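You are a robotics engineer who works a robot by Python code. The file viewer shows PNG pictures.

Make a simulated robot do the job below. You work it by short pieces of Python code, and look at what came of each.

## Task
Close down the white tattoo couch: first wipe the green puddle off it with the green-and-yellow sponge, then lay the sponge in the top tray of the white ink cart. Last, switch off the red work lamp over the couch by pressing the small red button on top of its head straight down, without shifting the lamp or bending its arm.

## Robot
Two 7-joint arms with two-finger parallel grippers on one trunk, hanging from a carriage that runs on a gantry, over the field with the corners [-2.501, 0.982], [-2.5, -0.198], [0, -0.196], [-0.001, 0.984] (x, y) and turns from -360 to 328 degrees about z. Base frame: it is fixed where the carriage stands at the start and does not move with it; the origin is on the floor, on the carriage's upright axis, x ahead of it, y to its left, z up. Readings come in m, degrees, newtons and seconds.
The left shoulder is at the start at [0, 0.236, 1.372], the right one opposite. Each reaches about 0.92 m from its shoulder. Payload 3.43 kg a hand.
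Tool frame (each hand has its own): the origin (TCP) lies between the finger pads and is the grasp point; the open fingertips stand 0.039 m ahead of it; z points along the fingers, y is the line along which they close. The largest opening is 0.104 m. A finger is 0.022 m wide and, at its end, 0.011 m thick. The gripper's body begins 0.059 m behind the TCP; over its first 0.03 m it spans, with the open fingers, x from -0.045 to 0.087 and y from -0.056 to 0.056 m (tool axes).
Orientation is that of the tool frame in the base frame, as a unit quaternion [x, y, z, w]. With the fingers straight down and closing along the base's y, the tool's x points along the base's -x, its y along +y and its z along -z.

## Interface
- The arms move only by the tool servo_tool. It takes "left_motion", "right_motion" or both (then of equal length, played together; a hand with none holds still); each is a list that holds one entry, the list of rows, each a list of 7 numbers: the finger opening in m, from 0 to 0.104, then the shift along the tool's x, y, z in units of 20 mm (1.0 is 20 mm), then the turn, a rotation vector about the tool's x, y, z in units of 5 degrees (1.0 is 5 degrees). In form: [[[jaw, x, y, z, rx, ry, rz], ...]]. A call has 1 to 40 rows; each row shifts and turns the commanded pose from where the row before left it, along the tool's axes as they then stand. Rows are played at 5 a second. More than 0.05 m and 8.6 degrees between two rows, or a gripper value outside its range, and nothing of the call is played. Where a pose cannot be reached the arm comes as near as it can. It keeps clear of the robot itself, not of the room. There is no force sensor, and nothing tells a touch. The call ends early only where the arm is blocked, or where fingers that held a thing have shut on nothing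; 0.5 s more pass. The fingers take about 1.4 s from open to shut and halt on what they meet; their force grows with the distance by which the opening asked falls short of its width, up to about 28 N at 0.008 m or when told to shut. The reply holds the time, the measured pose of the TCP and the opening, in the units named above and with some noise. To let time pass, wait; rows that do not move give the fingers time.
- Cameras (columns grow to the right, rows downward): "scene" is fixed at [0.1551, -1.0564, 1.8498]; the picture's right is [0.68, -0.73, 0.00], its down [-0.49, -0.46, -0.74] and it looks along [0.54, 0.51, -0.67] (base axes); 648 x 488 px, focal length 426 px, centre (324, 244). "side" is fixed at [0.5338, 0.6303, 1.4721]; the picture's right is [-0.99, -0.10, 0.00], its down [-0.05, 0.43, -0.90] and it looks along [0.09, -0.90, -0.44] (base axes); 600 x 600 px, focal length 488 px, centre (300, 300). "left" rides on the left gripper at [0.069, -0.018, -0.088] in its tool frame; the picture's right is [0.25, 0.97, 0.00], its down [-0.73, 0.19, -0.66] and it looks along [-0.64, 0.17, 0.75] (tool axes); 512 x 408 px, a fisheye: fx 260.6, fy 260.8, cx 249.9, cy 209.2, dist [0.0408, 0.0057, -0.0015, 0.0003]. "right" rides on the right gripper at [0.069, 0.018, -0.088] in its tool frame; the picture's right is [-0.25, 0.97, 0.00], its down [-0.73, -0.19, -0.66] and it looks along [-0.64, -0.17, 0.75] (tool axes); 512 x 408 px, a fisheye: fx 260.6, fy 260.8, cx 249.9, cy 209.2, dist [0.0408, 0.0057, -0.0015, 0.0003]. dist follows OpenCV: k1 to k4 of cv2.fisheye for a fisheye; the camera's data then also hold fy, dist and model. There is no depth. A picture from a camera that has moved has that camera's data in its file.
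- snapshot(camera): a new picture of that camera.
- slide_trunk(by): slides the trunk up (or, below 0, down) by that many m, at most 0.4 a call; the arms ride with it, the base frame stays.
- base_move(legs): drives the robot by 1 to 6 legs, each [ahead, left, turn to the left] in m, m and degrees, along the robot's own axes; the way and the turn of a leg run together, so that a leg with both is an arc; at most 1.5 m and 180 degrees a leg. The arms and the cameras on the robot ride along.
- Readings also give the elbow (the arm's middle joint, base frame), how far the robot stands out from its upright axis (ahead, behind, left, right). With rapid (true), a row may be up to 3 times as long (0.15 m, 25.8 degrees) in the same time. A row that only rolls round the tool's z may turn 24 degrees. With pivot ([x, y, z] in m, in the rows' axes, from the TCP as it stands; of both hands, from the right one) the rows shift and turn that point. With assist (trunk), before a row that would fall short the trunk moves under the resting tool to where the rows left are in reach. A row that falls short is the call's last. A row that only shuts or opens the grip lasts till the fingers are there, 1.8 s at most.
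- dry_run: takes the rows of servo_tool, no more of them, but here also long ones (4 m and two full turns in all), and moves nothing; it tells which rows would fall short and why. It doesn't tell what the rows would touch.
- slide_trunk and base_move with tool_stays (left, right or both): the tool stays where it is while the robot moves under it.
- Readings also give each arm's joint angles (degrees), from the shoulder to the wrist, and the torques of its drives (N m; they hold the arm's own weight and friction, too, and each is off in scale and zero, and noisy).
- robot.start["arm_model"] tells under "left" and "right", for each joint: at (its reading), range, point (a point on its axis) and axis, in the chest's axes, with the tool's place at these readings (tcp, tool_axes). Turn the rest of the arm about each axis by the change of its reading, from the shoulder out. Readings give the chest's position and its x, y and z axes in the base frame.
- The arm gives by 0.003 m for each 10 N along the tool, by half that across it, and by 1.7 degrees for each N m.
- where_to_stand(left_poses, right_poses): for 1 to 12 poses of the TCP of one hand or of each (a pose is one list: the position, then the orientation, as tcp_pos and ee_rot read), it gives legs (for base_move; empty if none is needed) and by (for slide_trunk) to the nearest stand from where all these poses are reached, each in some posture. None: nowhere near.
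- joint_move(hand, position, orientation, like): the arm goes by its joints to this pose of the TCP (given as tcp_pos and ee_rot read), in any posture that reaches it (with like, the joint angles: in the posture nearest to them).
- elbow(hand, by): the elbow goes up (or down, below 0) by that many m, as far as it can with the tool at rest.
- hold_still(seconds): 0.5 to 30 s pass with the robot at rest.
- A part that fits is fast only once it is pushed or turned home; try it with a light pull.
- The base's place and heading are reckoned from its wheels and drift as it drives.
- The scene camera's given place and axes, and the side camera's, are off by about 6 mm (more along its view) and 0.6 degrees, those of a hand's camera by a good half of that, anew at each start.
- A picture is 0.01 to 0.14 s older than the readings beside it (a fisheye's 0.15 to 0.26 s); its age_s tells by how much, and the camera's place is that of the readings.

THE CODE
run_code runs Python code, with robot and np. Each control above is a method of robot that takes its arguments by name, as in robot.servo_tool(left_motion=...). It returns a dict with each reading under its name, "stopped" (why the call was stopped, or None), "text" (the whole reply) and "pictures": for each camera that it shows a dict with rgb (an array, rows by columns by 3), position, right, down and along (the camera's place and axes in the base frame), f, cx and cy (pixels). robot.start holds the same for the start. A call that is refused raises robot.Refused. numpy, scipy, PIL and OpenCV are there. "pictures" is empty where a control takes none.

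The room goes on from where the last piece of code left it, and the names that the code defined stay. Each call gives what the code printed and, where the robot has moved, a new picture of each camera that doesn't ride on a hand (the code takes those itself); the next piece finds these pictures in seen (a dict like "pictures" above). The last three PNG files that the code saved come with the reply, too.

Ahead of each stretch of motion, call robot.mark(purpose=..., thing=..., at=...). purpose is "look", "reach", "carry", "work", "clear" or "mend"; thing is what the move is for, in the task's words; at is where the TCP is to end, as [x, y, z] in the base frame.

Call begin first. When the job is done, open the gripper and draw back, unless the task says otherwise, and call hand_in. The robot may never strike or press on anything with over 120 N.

Request:
begin()

```text
The code runs in /workdir/runs/start0.
clock: 0.0
left_tcp_pos: [0.6514, 0.1069, 1.3944]
left_ee_rot: [0.0, 1.0, 0.0, 0.0]
left_gripper_width: 0.104
left_joint angles: [-11.2, 101.8, -3.6, 19.8, 106.2, 163.5, 117.4]
left_joint torques: [-0.99, 25.13, 15.07, 11.24, 0.22, 0.18, -0.08]
left_elbow: [0.3081, 0.177, 1.4663]
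right_tcp_pos: [0.275, -0.1836, 1.0002]
right_ee_rot: [-0.001, 1.0, 0.0, 0.0]
right_gripper_width: 0.1042
right_joint angles: [-10.8, -34.6, 28.1, 123.9, 108.0, 161.6, 118.8]
right_joint torques: [0.24, 4.53, 11.63, 12.71, 0.02, -0.01, 0.03]
right_elbow: [-0.0712, -0.2499, 1.0738]
trunk travel left (down, up): [-0.385, 0.255]
robot x, y, heading: [0.0002, 0.001, -0.0]
stands out: [0.712, 0.171, 0.319, 0.319]
chest position: [-0.0001, -0.0008, 1.371]
chest axes: [[1.0, 0.0, 0.0], [0.0, 1.0, 0.0], [0.0, 0.0, 1.0]]
at 0 s; pictures: scene, side
```

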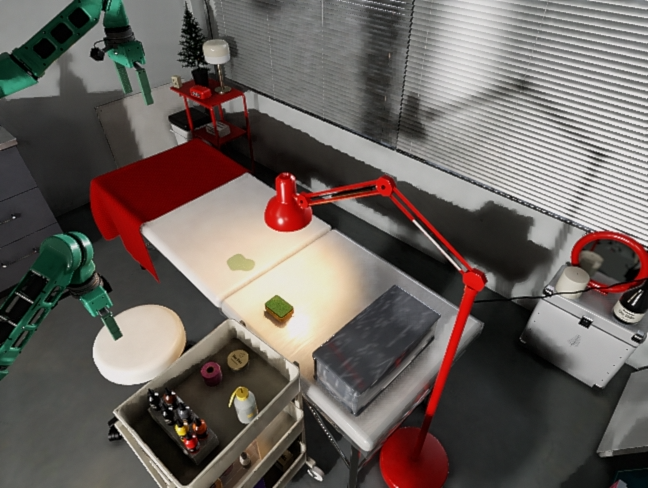

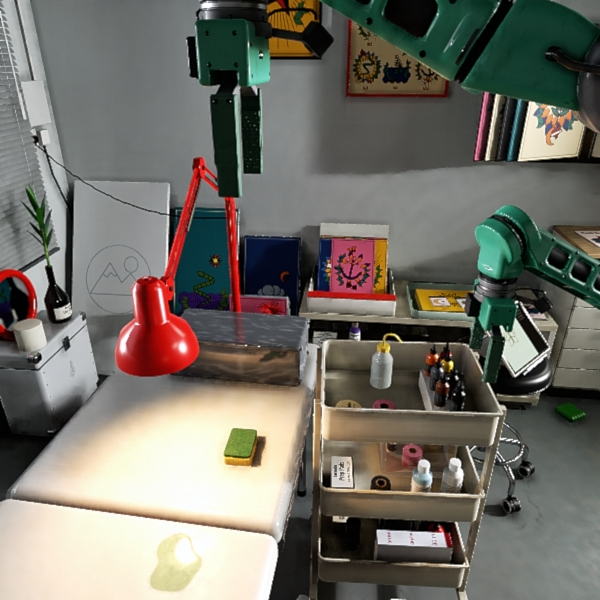

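```python
from PIL import Image
import cv2, json
S=robot.start
print(S.keys())
for k,v in S.items():
    if k not in('pictures','text'): print(k,v)
for c,p in S['pictures'].items():
    print(c,{k:v for k,v in p.items() if k!='rgb'})
def crop(p,box,s,name):
    im=Image.fromarray(p['rgb'] if isinstance(p,dict) else p).crop(box)
    im=im.resize((im.width*s,im.height*s),Image.BICUBIC); im.save(name)
P0=S['pictures']
crop(P0['scene'],(90,150,400,488),3,'a.png')
crop(P0['side'],(80,250,520,600),3,'b.png')
L=robot.snapshot(camera='left');R=robot.snapshot(camera='right')
print(L.keys(), {k:v for k,v in L['pictures']['left'].items() if k!='rgb'})
L0=L['pictures']['left'];R0=R['pictures']['right']
Image.fromarray(np.hstack([L0['rgb'],R0['rgb']])).resize((2048,816),Image.BICUBIC).save('c.png')
```

```text
dict_keys(['stopped', 'text', 'clock', 'left_tcp_pos', 'left_ee_rot', 'left_gripper_width', 'left_joint angles', 'left_joint torques', 'left_elbow', 'right_tcp_pos', 'right_ee_rot', 'right_gripper_width', 'right_joint angles', 'right_joint torques', 'right_elbow', 'trunk travel left (down, up)', 'robot x, y, heading', 'stands out', 'chest position', 'chest axes', 'pictures', 'arm_model'])
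stopped None
clock 0.0
left_tcp_pos [0.6514, 0.1069, 1.3944]
left_ee_rot [0.0, 1.0, 0.0, 0.0]
left_gripper_width 0.104
left_joint angles [-11.2, 101.8, -3.6, 19.8, 106.2, 163.5, 117.4]
left_joint torques [-0.99, 25.13, 15.07, 11.24, 0.22, 0.18, -0.08]
left_elbow [0.3081, 0.177, 1.4663]
right_tcp_pos [0.275, -0.1836, 1.0002]
right_ee_rot [-0.001, 1.0, 0.0, 0.0]
right_gripper_width 0.1042
right_joint angles [-10.8, -34.6, 28.1, 123.9, 108.0, 161.6, 118.8]
right_joint torques [0.24, 4.53, 11.63, 12.71, 0.02, -0.01, 0.03]
right_elbow [-0.0712, -0.2499, 1.0738]
trunk travel left (down, up) [-0.385, 0.255]
robot x, y, heading [0.0002, 0.001, -0.0]
stands out [0.712, 0.171, 0.319, 0.319]
chest position [-0.0001, -0.0008, 1.371]
chest axes [[1.0, 0.0, 0.0], [0.0, 1.0, 0.0], [0.0, 0.0, 1.0]]
arm_model {'left': {'at': [-11.22, 101.77, -3.58, 19.79, 106.2, 163.47, 117.43], 'range': [[-107.0, 107.0], [-66.0, 124.0], [-26.0, 95.0], [2.0, 147.0], [-164.0, 164.0], [-164.0, 164.0], [-172.0, 172.0]], 'point': [[0.0, 0.2359, 0.1028], [0.0, 0.2359, 0.0], [0.1553, 0.2051, 0.033], [0.307, 0.175, 0.0932], [0.4287, 0.1508, 0.1166], [0.6505, 0.1068, 0.2367], [0.6505, 0.1068, 0.1667]], 'axis': [[0.0, 0.0, 1.0], [-0.1946, -0.9809, 0.0], [-0.1946, -0.9809, 0.0], [-0.1946, -0.9809, 0.0], [-0.8662, 0.1719, -0.4692], [-0.7689, 0.3989, 0.4997], [-0.0005, 0.0002, 1.0]], 'slides': [False, False, False, False, False, False, False], 'tcp': [0.6506, 0.1068, 0.0222], 'tool_axes': [[-1.0, -0.0001, -0.0005], [-0.0001, 1.0, -0.0002], [0.0005, -0.0002, -1.0]]}, 'right': {'at': [-10.82, -34.56, 28.11, 123.94, 107.99, 161.58, 118.81], 'range': [[-107.0, 107.0], [-66.0, 124.0], [-26.0, 95.0], [2.0, 147.0], [-164.0, 164.0], [-164.0, 164.0], [-172.0, 172.0]], 'point': [[0.0, -0.2359, 0.1028], [0.0, -0.2359, 0.0], [-0.0901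, -0.2531, -0.1332], [-0.0713, -0.2495, -0.298], [0.0507, -0.2262, -0.2757], [0.2738, -0.1836, -0.1575], [0.2739, -0.1836, -0.2275]], 'axis': [[0.0, 0.0, -1.0], [0.1877, -0.9822, 0.0], [0.1877, -0.9822, 0.0], [0.1877, -0.9822, 0.0], [0.8713, 0.1665, 0.4616], [0.759, 0.4173, -0.4997], [0.0003, 0.0004, -1.0]], 'slides': [False, False, False, False, False, False, False], 'tcp': [0.2739, -0.1835, -0.372], 'tool_axes': [[-1.0, 0.0004, -0.0003], [0.0004, 1.0, 0.0004], [0.0003, 0.0004, -1.0]]}}
scene {'position': array([ 0.1551, -1.0564,  1.8498]), 'right': array([ 0.6819, -0.7314,  0.    ]), 'down': array([-0.49  , -0.4568, -0.7424]), 'along': array([ 0.543 ,  0.5063, -0.6699]), 'f': 426.4, 'cx': 324.0, 'cy': 244.0, 'age_s': 0.083}
right {'position': array([ 0.2046, -0.1659,  1.089 ]), 'right': array([0.2536, 0.9673, 0.0011]), 'down': array([ 0.7281, -0.1916,  0.6582]), 'along': array([ 0.637 , -0.1662, -0.7528]), 'f': 260.6, 'cx': 249.9, 'cy': 209.2, 'fy': 260.8, 'dist': array([ 0.0408,  0.0057, -0.0015,  0.0003]), 'model': 'fisheye', 'age_s': 0.189}
left {'position': array([0.5819, 0.0889, 1.4807]), 'right': array([-0.2527,  0.9676,  0.0011]), 'down': array([0.7301, 0.19  , 0.6564]), 'along': array([ 0.6349,  0.1666, -0.7544]), 'f': 260.6, 'cx': 249.9, 'cy': 209.2, 'fy': 260.8, 'dist': array([ 0.0408,  0.0057, -0.0015,  0.0003]), 'model': 'fisheye', 'age_s': 0.187}
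side {'position': array([0.5338, 0.6303, 1.4721]), 'right': array([-0.9946, -0.1039,  0.    ]), 'down': array([-0.0453,  0.4332, -0.9001]), 'along': array([ 0.0936, -0.8953, -0.4356]), 'f': 488.0, 'cx': 300.0, 'cy': 300.0, 'age_s': 0.101}
dict_keys(['stopped', 'text', 'taken', 'pictures']) {'position': array([0.5819, 0.0889, 1.4807]), 'right': array([-0.2527,  0.9676,  0.0011]), 'down': array([0.7301, 0.19  , 0.6564]), 'along': array([ 0.6349,  0.1666, -0.7544]), 'f': 260.6, 'cx': 249.9, 'cy': 209.2, 'fy': 260.8, 'dist': array([ 0.0408,  0.0057, -0.0015,  0.0003]), 'model': 'fisheye', 'age_s': 0.187}
at 0 s; pictures: a.png, b.png
```

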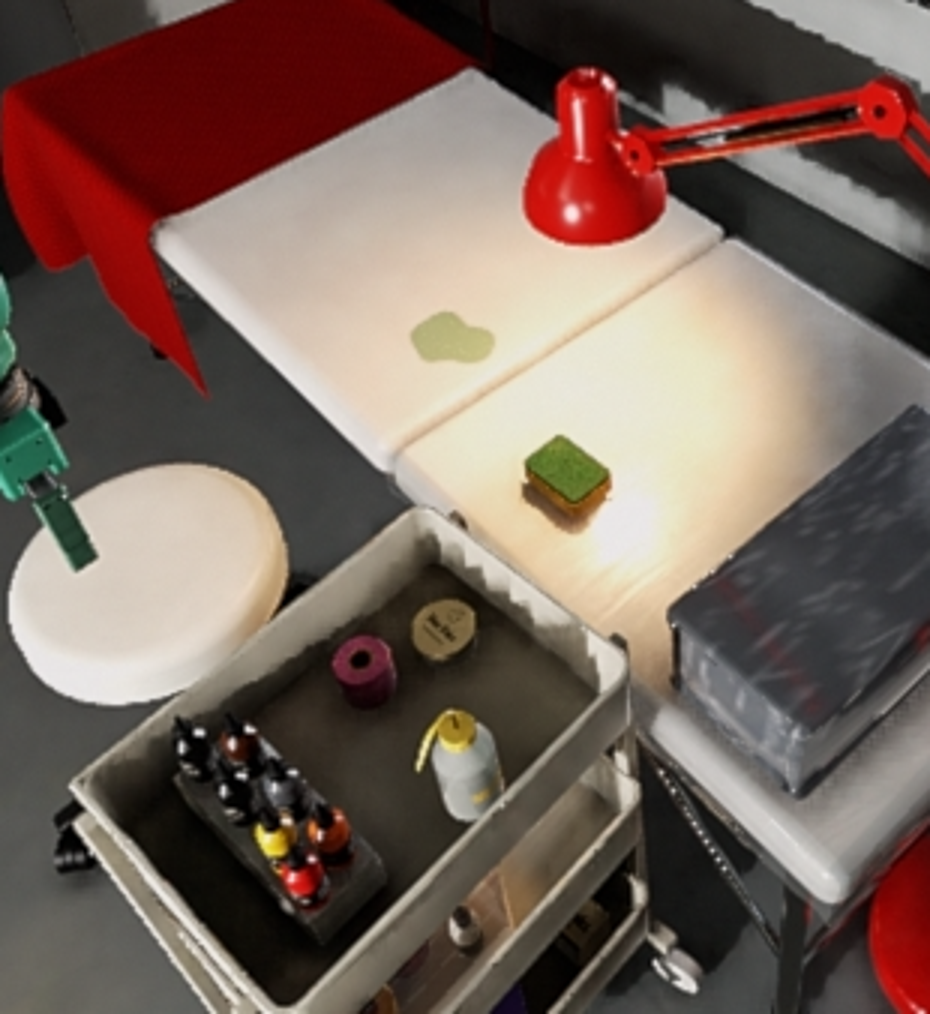

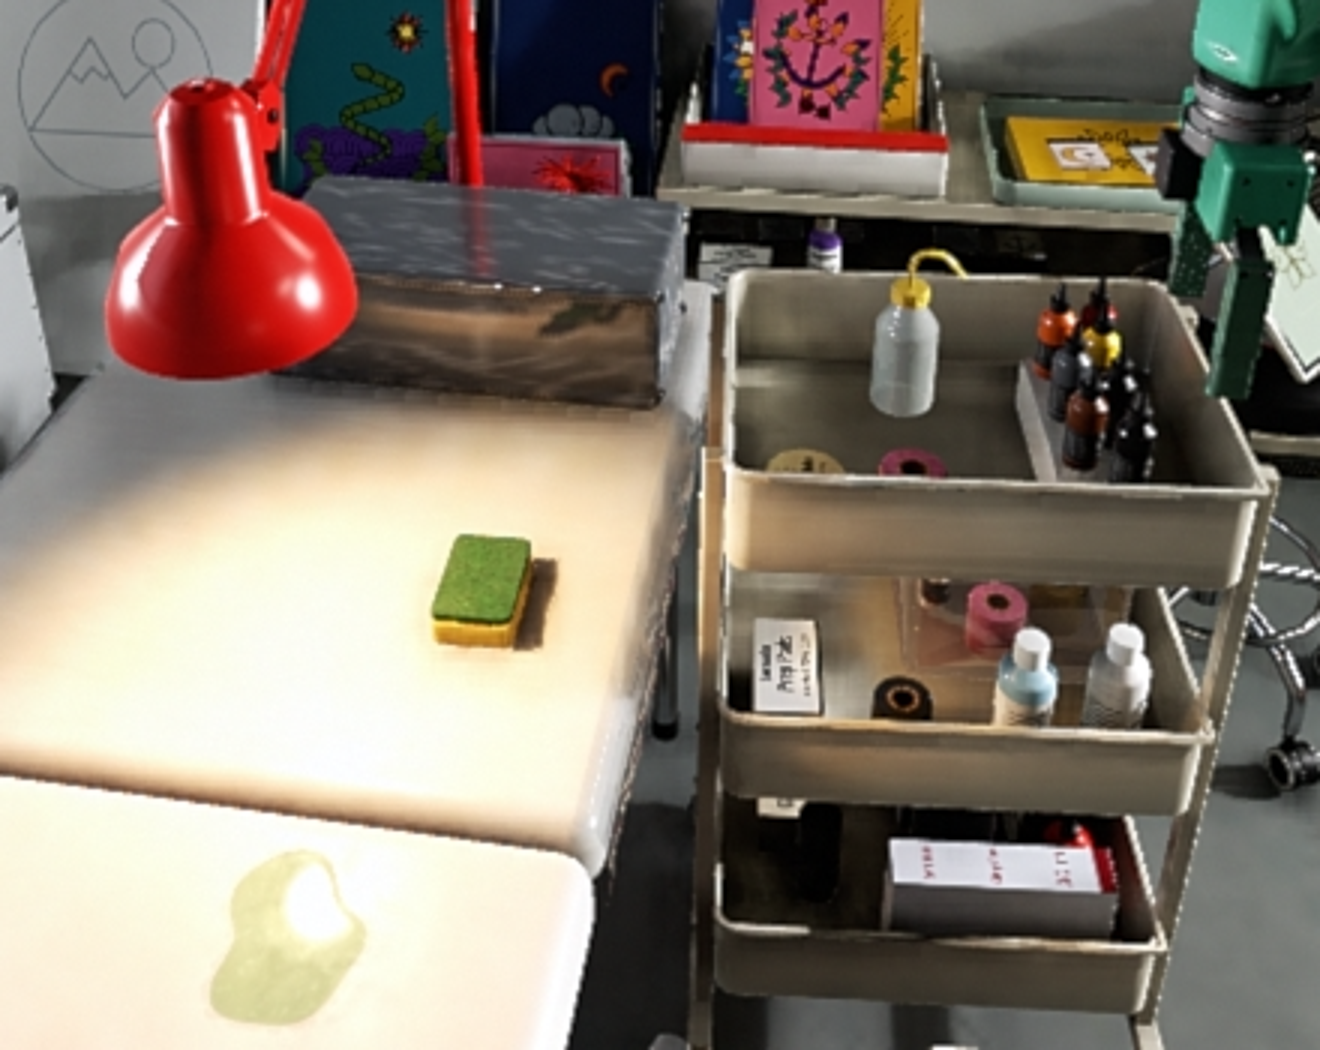

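View /workdir/runs/start0/c.png

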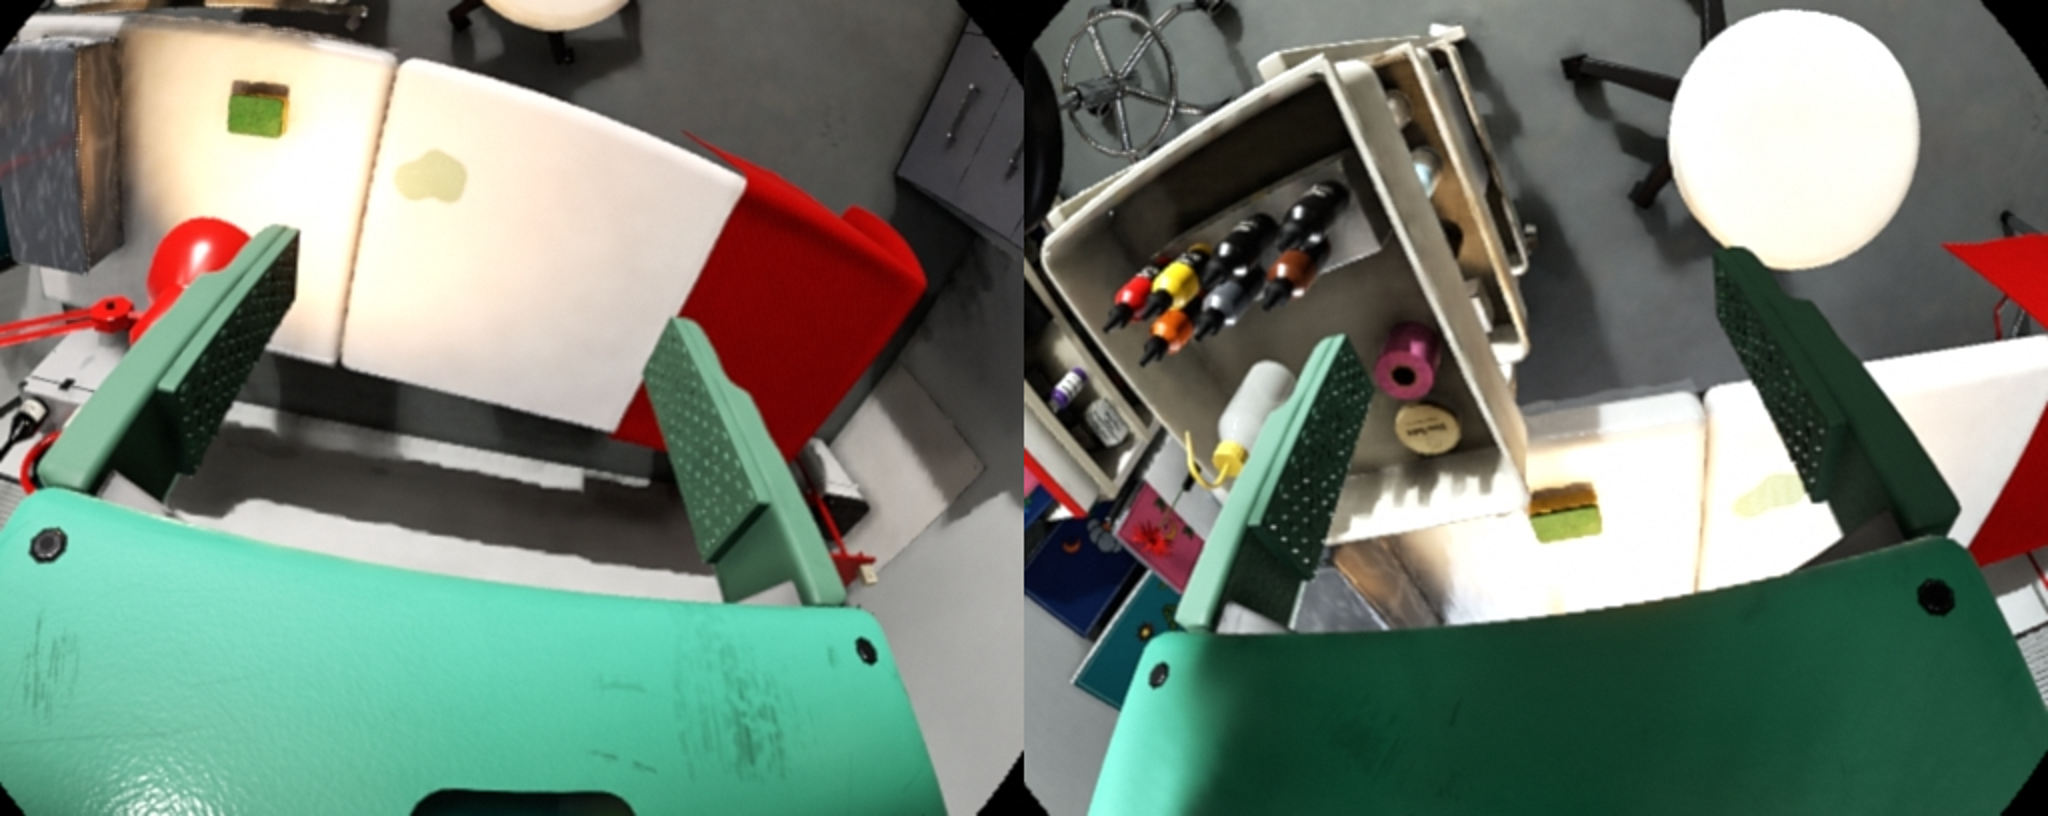

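```python
from scipy.spatial.transform import Rotation as Rot
from scipy.optimize import least_squares
from PIL import ImageDraw
np.set_printoptions(precision=4,suppress=True,linewidth=160)
def ray(p,u,v):
    x=(u-p['cx'])/p['f']; y=(v-p['cy'])/p.get('fy',p['f'])
    if p.get('model')=='fisheye':
        td=np.hypot(x,y); k=p['dist']; t=td
        for _ in range(20):
            t=td/(1+k[0]*t**2+k[1]*t**4+k[2]*t**6+k[3]*t**8)
        s=np.sin(t)/max(td,1e-9); d=np.array([x*s,y*s,np.cos(t)])
    else: d=np.array([x,y,1.]); 
    d=d[0]*np.array(p['right'])+d[1]*np.array(p['down'])+d[2]*np.array(p['along'])
    return np.array(p['position']),d/np.linalg.norm(d)
def proj(p,X):
    d=np.array(X)-p['position']; x,y,z=d@p['right'],d@p['down'],d@p['along']
    if p.get('model')=='fisheye':
        r=np.hypot(x,y); t=np.arctan2(r,z); k=p['dist']
        td=t*(1+k[0]*t**2+k[1]*t**4+k[2]*t**6+k[3]*t**8)
        return np.array([p['cx']+p['f']*td*x/r,p['cy']+p['fy']*td*y/r])
    return np.array([p['cx']+p['f']*x/z,p['cy']+p['f']*y/z])
def tri(obs):
    A=np.zeros((3,3));b=np.zeros(3)
    for p,(u,v) in obs:
        o,d=ray(p,u,v);M=np.eye(3)-np.outer(d,d);A+=M;b+=M@o
    X=np.linalg.solve(A,b)
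    return X,[np.round(proj(p,X)-np.array(uv),1) for p,uv in obs]
def onz(p,u,v,z):
    o,d=ray(p,u,v); return o+d*(z-o[2])/d[2]
def zoom(p,c,h,s,pts=(),step=10,gain=1):
    # grid labelled in pixel-edge coords
    box=(int(c[0]-h),int(c[1]-h),int(c[0]+h),int(c[1]+h))
    a=np.clip(p['rgb'].astype(float)*gain,0,255).astype(np.uint8)
    im=Image.fromarray(a).crop(box).resize(((box[2]-box[0])*s,(box[3]-box[1])*s),Image.BICUBIC)
    d=ImageDraw.Draw(im)
    for u in range(box[0],box[2]):
        if u%step==0: d.line([((u-box[0])*s,0),((u-box[0])*s,8)],fill=(0,255,255)); d.text(((u-box[0])*s+2,8),str(u),fill=(0,120,255))
    for v in range(box[1],box[3]):
        if v%step==0: d.line([(0,(v-box[1])*s),(8,(v-box[1])*s)],fill=(0,255,255)); d.text((10,(v-box[1])*s-4),str(v),fill=(0,120,255))
    for X in pts:
        u,v=proj(p,X); x=(u-box[0])*s;y=(v-box[1])*s
        d.line([(x-5,y),(x+5,y)],fill=(0,255,255));d.line([(x,y-5),(x,y+5)],fill=(0,255,255))
    return im
def sheet(ims,name,cols=2):
    w=max(i.width for i in ims);h=max(i.height for i in ims)
    rows=(len(ims)+cols-1)//cols
    o=Image.new('RGB',(w*cols,h*rows))
    for k,i in enumerate(ims): o.paste(i,((k%cols)*w,(k//cols)*h))
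    o.save(name)
SC,SD=P0['scene'],P0['side']
sheet([zoom(SC,(280,310),30,10),zoom(SD,(240,445),30,10),zoom(L0,(130,55),30,10),zoom(R0,(270,255),30,10)],'a.png')
sheet([zoom(SC,(290,190),30,10),zoom(SD,(150,295),30,10)],'b.png')
```

```text
at 0 s; pictures: a.png, b.png
```

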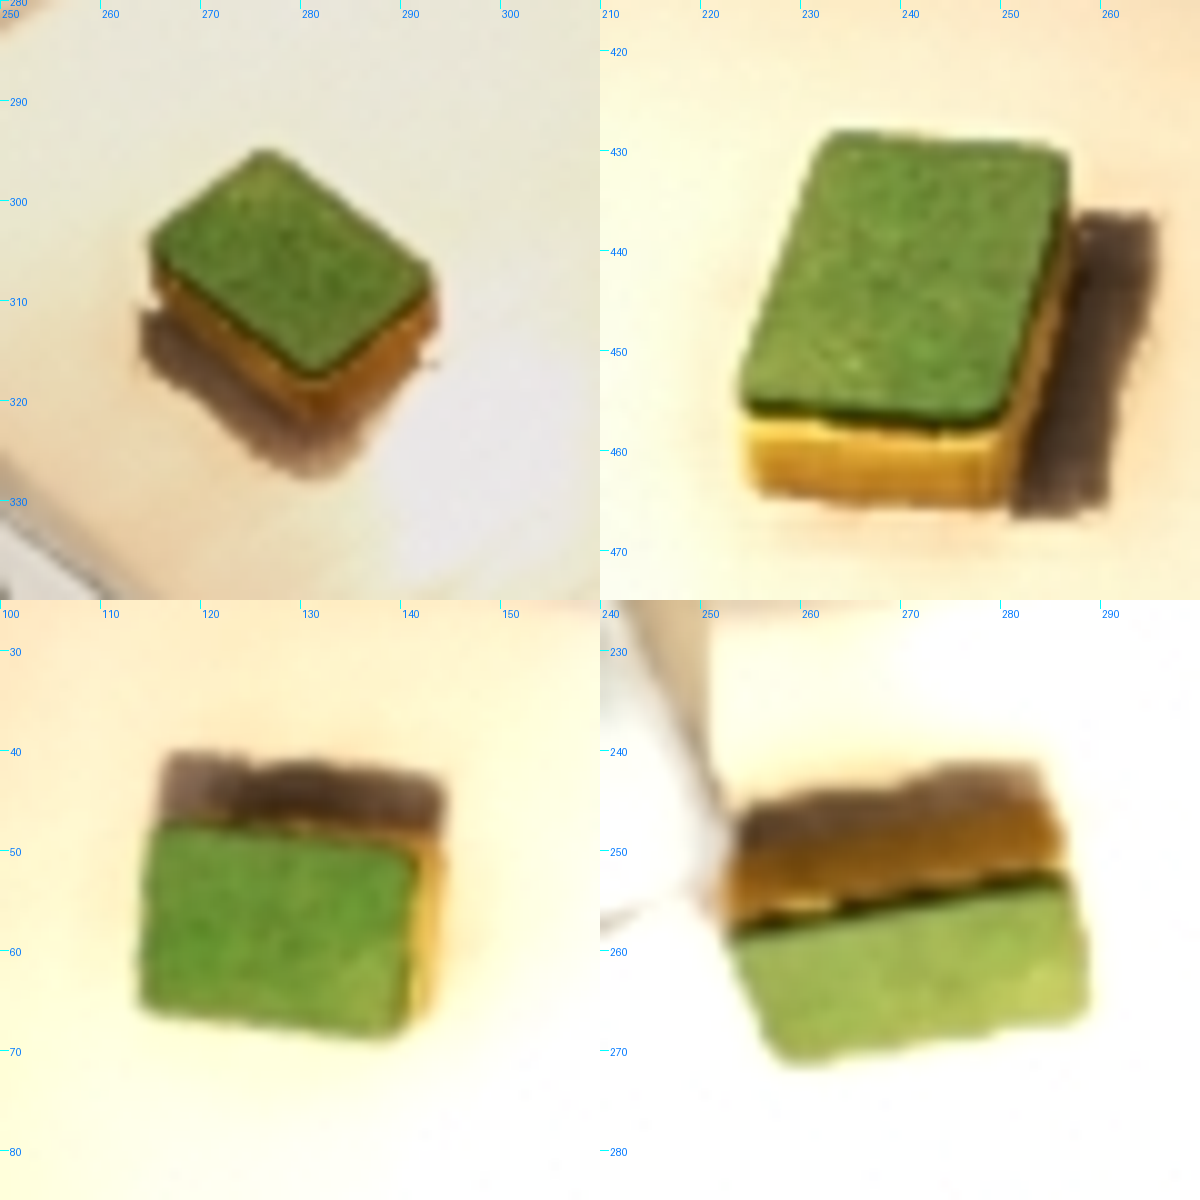

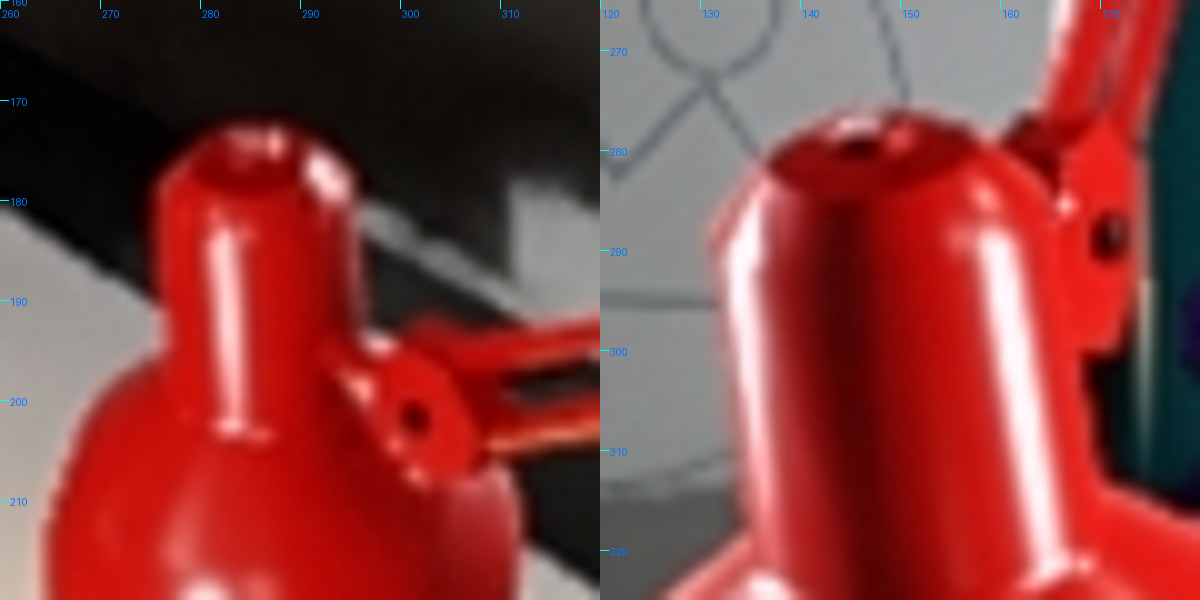

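```python
cor={'++':[(276.3,294.3),(223.5,454.7),(140.5,69.3),(289.5,266.5)],
'-+':[(264,303.7),(250,457),(141.7,50),(286.7,253.2)],
'--':[(281.3,317.7),(257,429.7),(115,47),(252.5,259)],
'+-':[(294,307.5),(231.8,427.7),(113.5,66.5),(257.5,272)]}
cams=[SC,SD,L0,R0]
for k,v in cor.items():
    print(k,*tri(list(zip(cams,v))))
    print('   hands',*tri(list(zip(cams,v))[2:]), 'fixed',*tri(list(zip(cams,v))[:2]))
print('button',tri([(SC,(285.5,174)),(SD,(146.5,277.5))]))
print('pivot',tri([(SC,(301.5,201.7)),(SD,(171,288.5)),(L0,(55,156))]))
sheet([zoom(SC,(240,275),50,6),zoom(SD,(220,545),75,4),zoom(L0,(215,65),50,6),zoom(R0,(360,230),50,6)],'a.png')
sheet([zoom(SC,(205,400),100,6,gain=1.5,step=20)],'b.png',1)
sheet([zoom(SD,(410,380),100,6,gain=1.2,step=20)],'c.png',1)
```

```text
++ [ 0.8002 -0.2105  0.6558] [array([-0.6, -0.6]), array([ 0. , -0.3]), array([-0.1,  0.8]), array([-1.1, -1. ])]
   hands [ 0.7954 -0.2076  0.6635] [array([ 0., -0.]), array([-0.1,  0.1])] fixed [ 0.8011 -0.2124  0.653 ] [array([-0.,  0.]), array([-0.1, -0.1])]
-+ [ 0.7383 -0.2107  0.656 ] [array([-1. , -0.6]), array([-0.2, -0.8]), array([0.4, 1.2]), array([-1.9, -1.1])]
   hands [ 0.7323 -0.2072  0.6666] [array([ 0.5, -0.1]), array([-0.5,  0.4])] fixed [ 0.7395 -0.2128  0.6523] [array([-0.2,  0.2]), array([-0.5, -0.2])]
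-- [ 0.7384 -0.3032  0.656 ] [array([-0.9, -0.7]), array([ 0.1, -0.3]), array([0.2, 1.2]), array([-1.8, -1.1])]
   hands [ 0.7322 -0.2979  0.6666] [array([ 0.4, -0.1]), array([-0.5,  0.3])] fixed [ 0.7395 -0.3058  0.6529] [array([-0.1,  0.1]), array([-0.2, -0.1])]
+- [ 0.8017 -0.3039  0.6562] [array([-0.5, -0.7]), array([ 0.3, -0.4]), array([0.5, 0.8]), array([-1.5, -0.8])]
   hands [ 0.7965 -0.3     0.6645] [array([ 0.5, -0.1]), array([-0.5,  0.4])] fixed [ 0.8026 -0.3056  0.6534] [array([ 0.1, -0.1]), array([0.1, 0.1])]
button (array([ 0.9116, -0.1836,  1.1098]), [array([-0.2,  0.4]), array([-0.7, -0.6])])
pivot (array([ 0.8997, -0.2659,  1.0508]), [array([0.1, 0. ]), array([-0.6, -0.7]), array([ 0.4, -0.8])])
at 0 s; pictures: a.png, b.png, c.png
```

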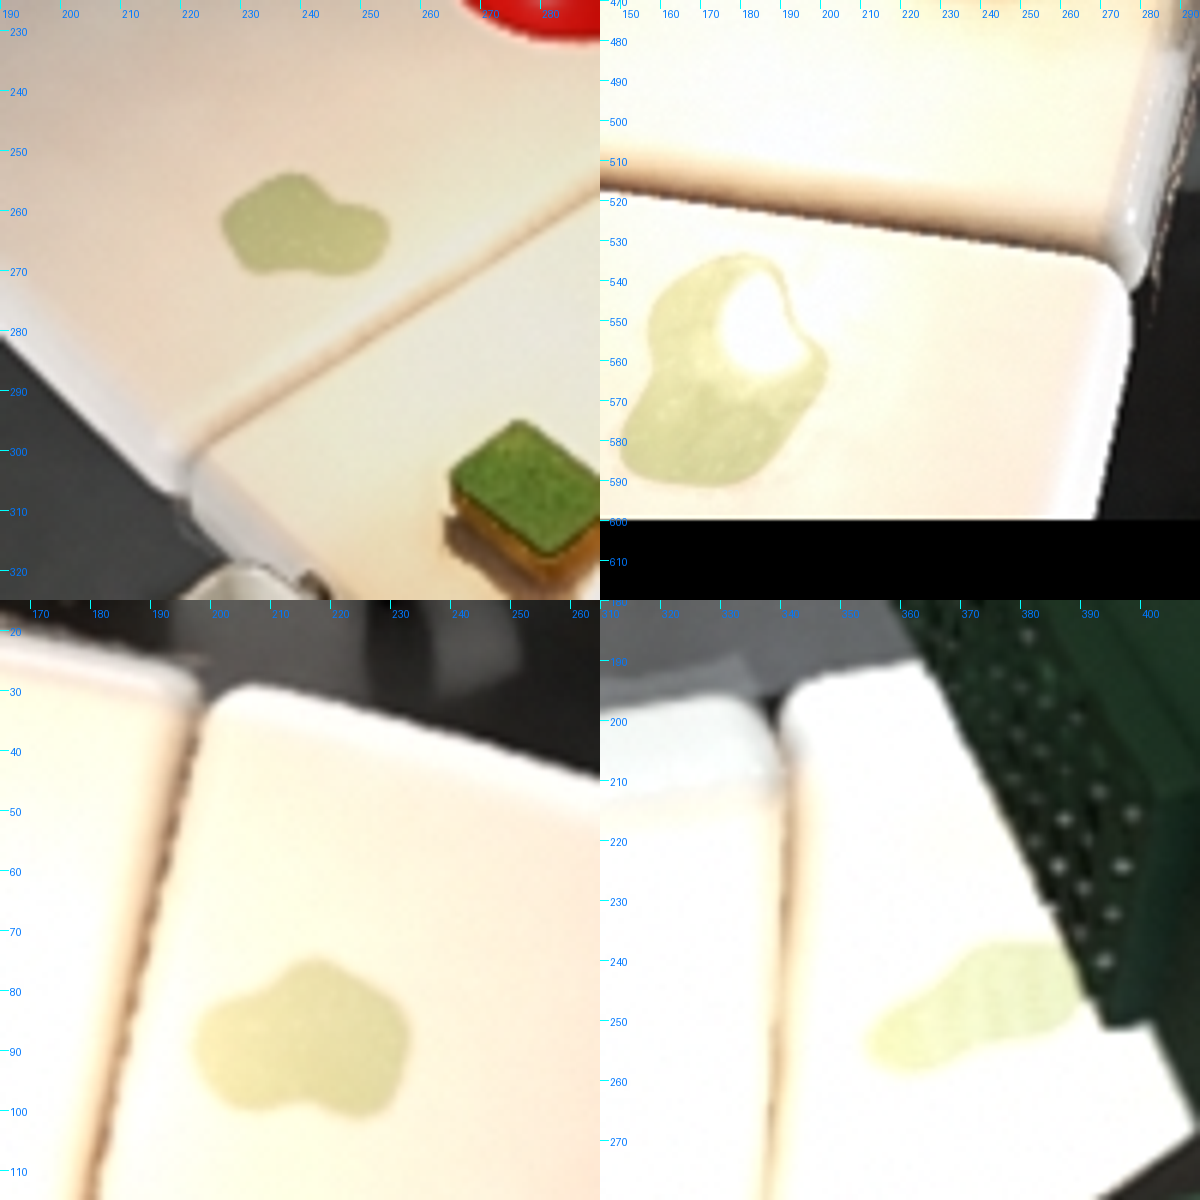

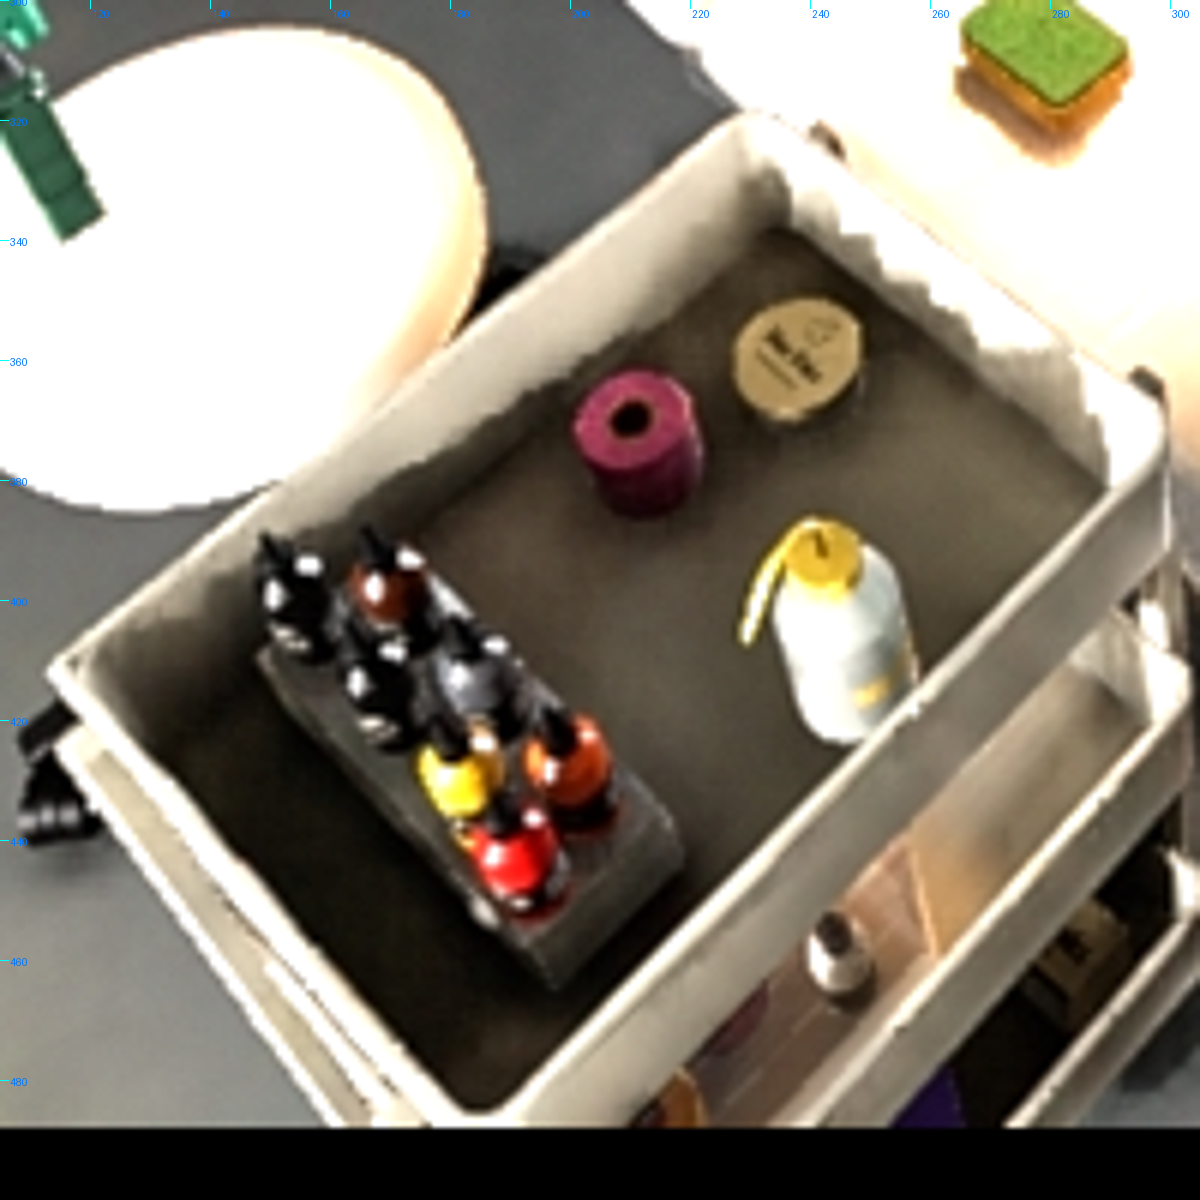

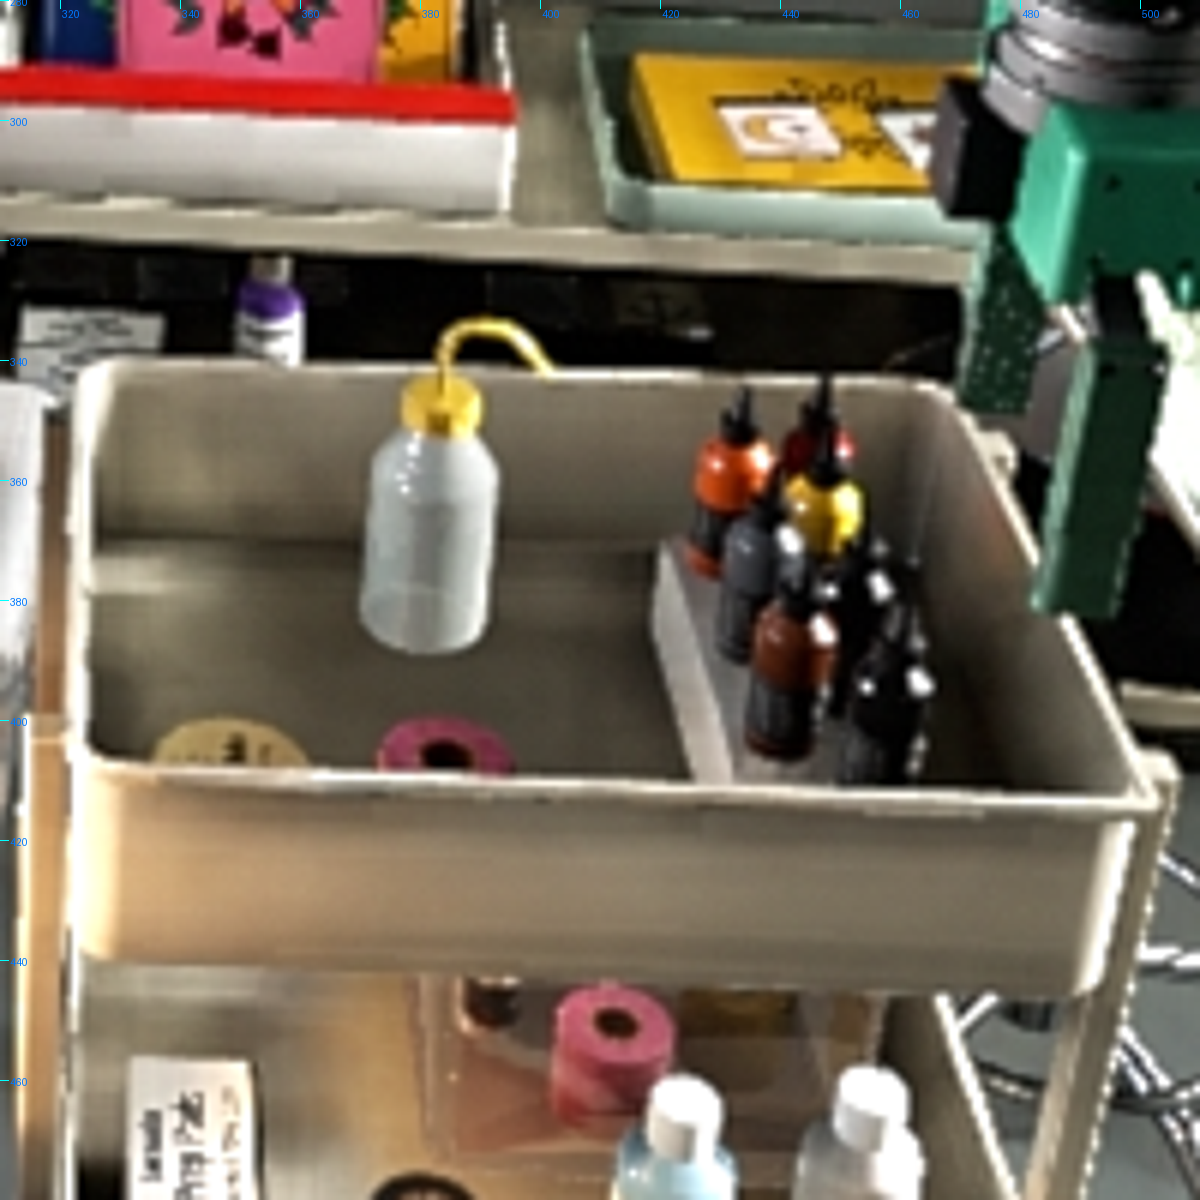

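```python
sheet([zoom(R0,(140,150),140,4,gain=1.4,step=20)],'a.png',1)
sheet([zoom(SC,(110,320),35,8,gain=1.5),zoom(SD,(490,350),35,8,gain=1.8),zoom(SC,(135,80),35,8,gain=1.5),zoom(SD,(240,170),35,8,gain=1.8)],'b.png',2)
```

```text
at 0 s; pictures: a.png, b.png
```

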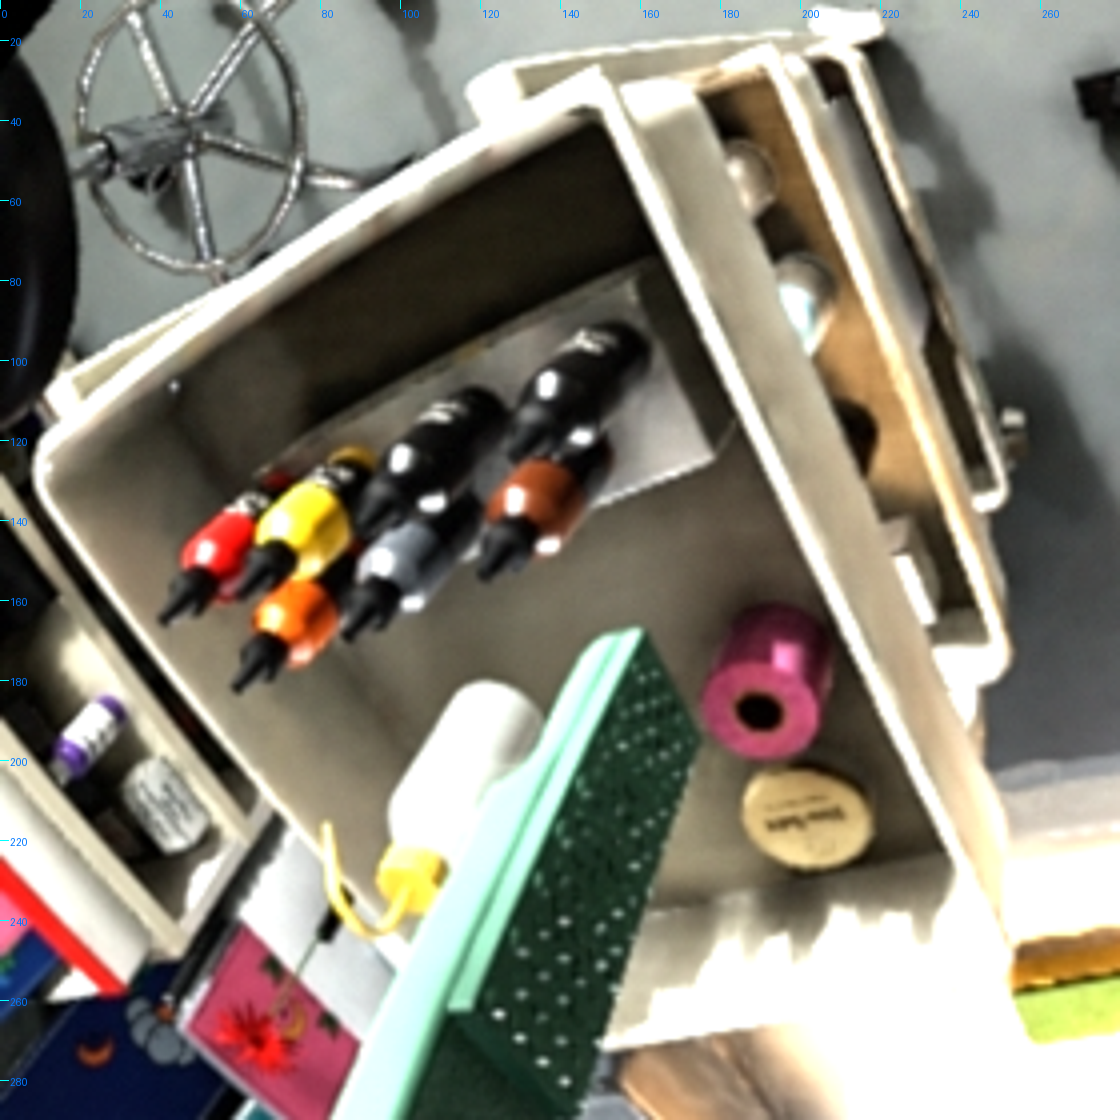

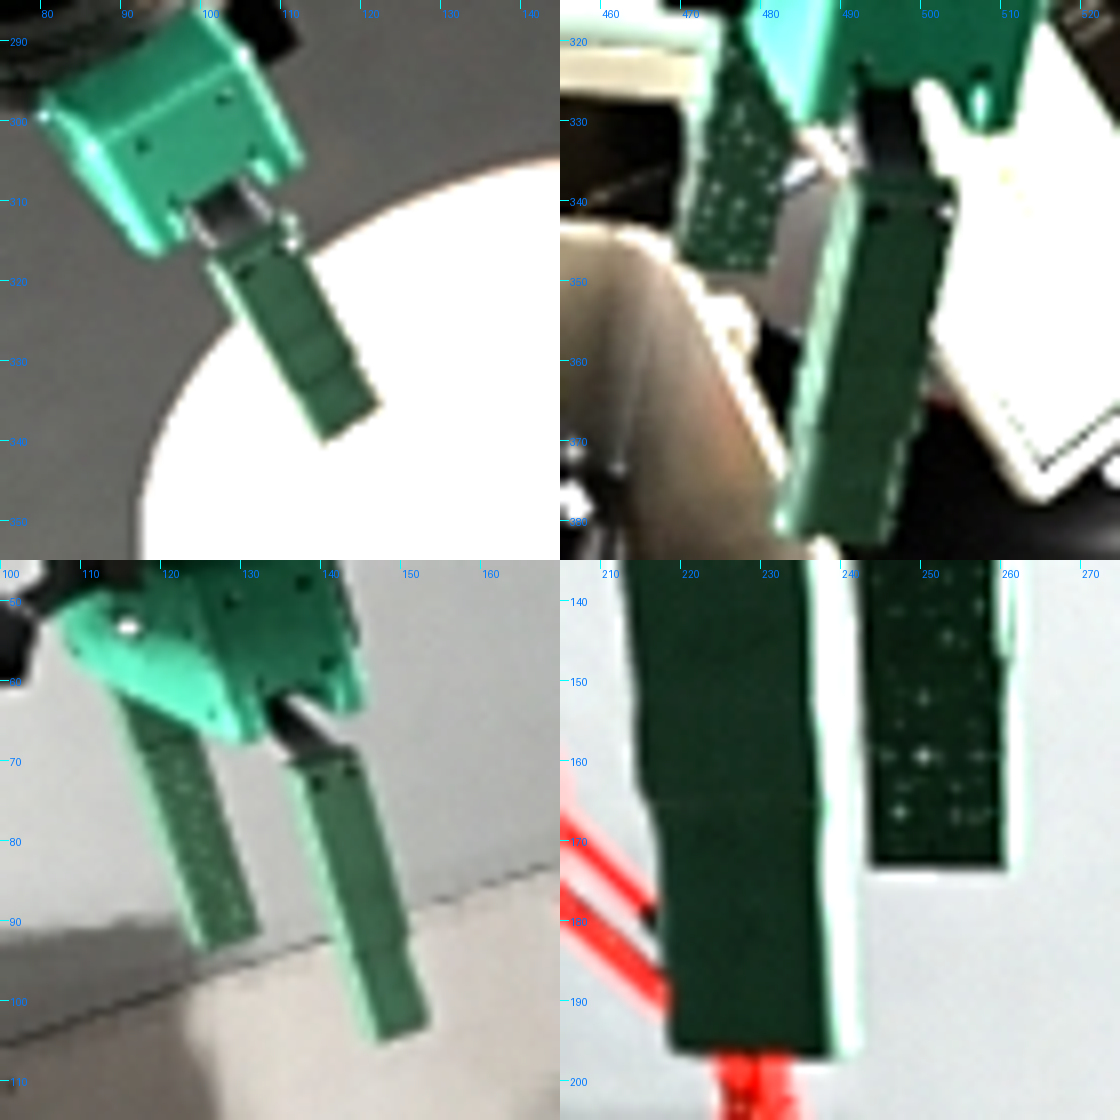

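```python
def tp(r,h,loc):
    return np.array(r[h+'_tcp_pos'])+Rot.from_quat(r[h+'_ee_rot']).apply(loc)
tips=[[sx*0.011,sy*0.052,0.039] for sy in(-1,1) for sx in (1,-1)]
sheet([zoom(L0,(145,130),30,10,[tp(S,'left',t) for t in tips],gain=1.2),zoom(L0,(335,175),30,10,[tp(S,'left',t) for t in tips]),
zoom(R0,(165,180),30,10,[tp(S,'right',t) for t in tips],gain=1.5),zoom(R0,(350,140),30,10,[tp(S,'right',t) for t in tips],gain=2.5)],'a.png')
for h,c in(('left',L0),('right',R0)):
    print([proj(c,tp(S,h,t)) for t in tips])
    for cc in (SC,SD): print('  ',[proj(cc,tp(S,h,[0,y,0.039])) for y in(-0.063,-0.052,0.052,0.063)])
```

```text
[array([157.9695, 120.7065]), array([155.5479, 156.2482]), array([341.5719, 163.6234]), array([326.1292, 192.7744])]
   [array([152.2527, 104.5045]), array([150.126 , 103.3306]), array([130.982,  92.763]), array([129.0537,  91.6986])]
   [array([253.4008, 171.6779]), array([251.6388, 173.5179]), array([231.4355, 194.6155]), array([228.8345, 197.3317])]
[array([160.171 , 162.2685]), array([175.3619, 191.0175]), array([340.6359, 119.4181]), array([343.2282, 154.3833])]
   [array([120.6718, 336.0029]), array([118.5278, 333.5408]), array([ 99.3006, 311.4609]), array([ 97.3711, 309.2451])]
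   [array([472.8784, 345.5068]), array([474.0656, 348.3563]), array([486.6032, 378.4477]), array([488.0862, 382.0069])]
at 0 s; pictures: a.png
```

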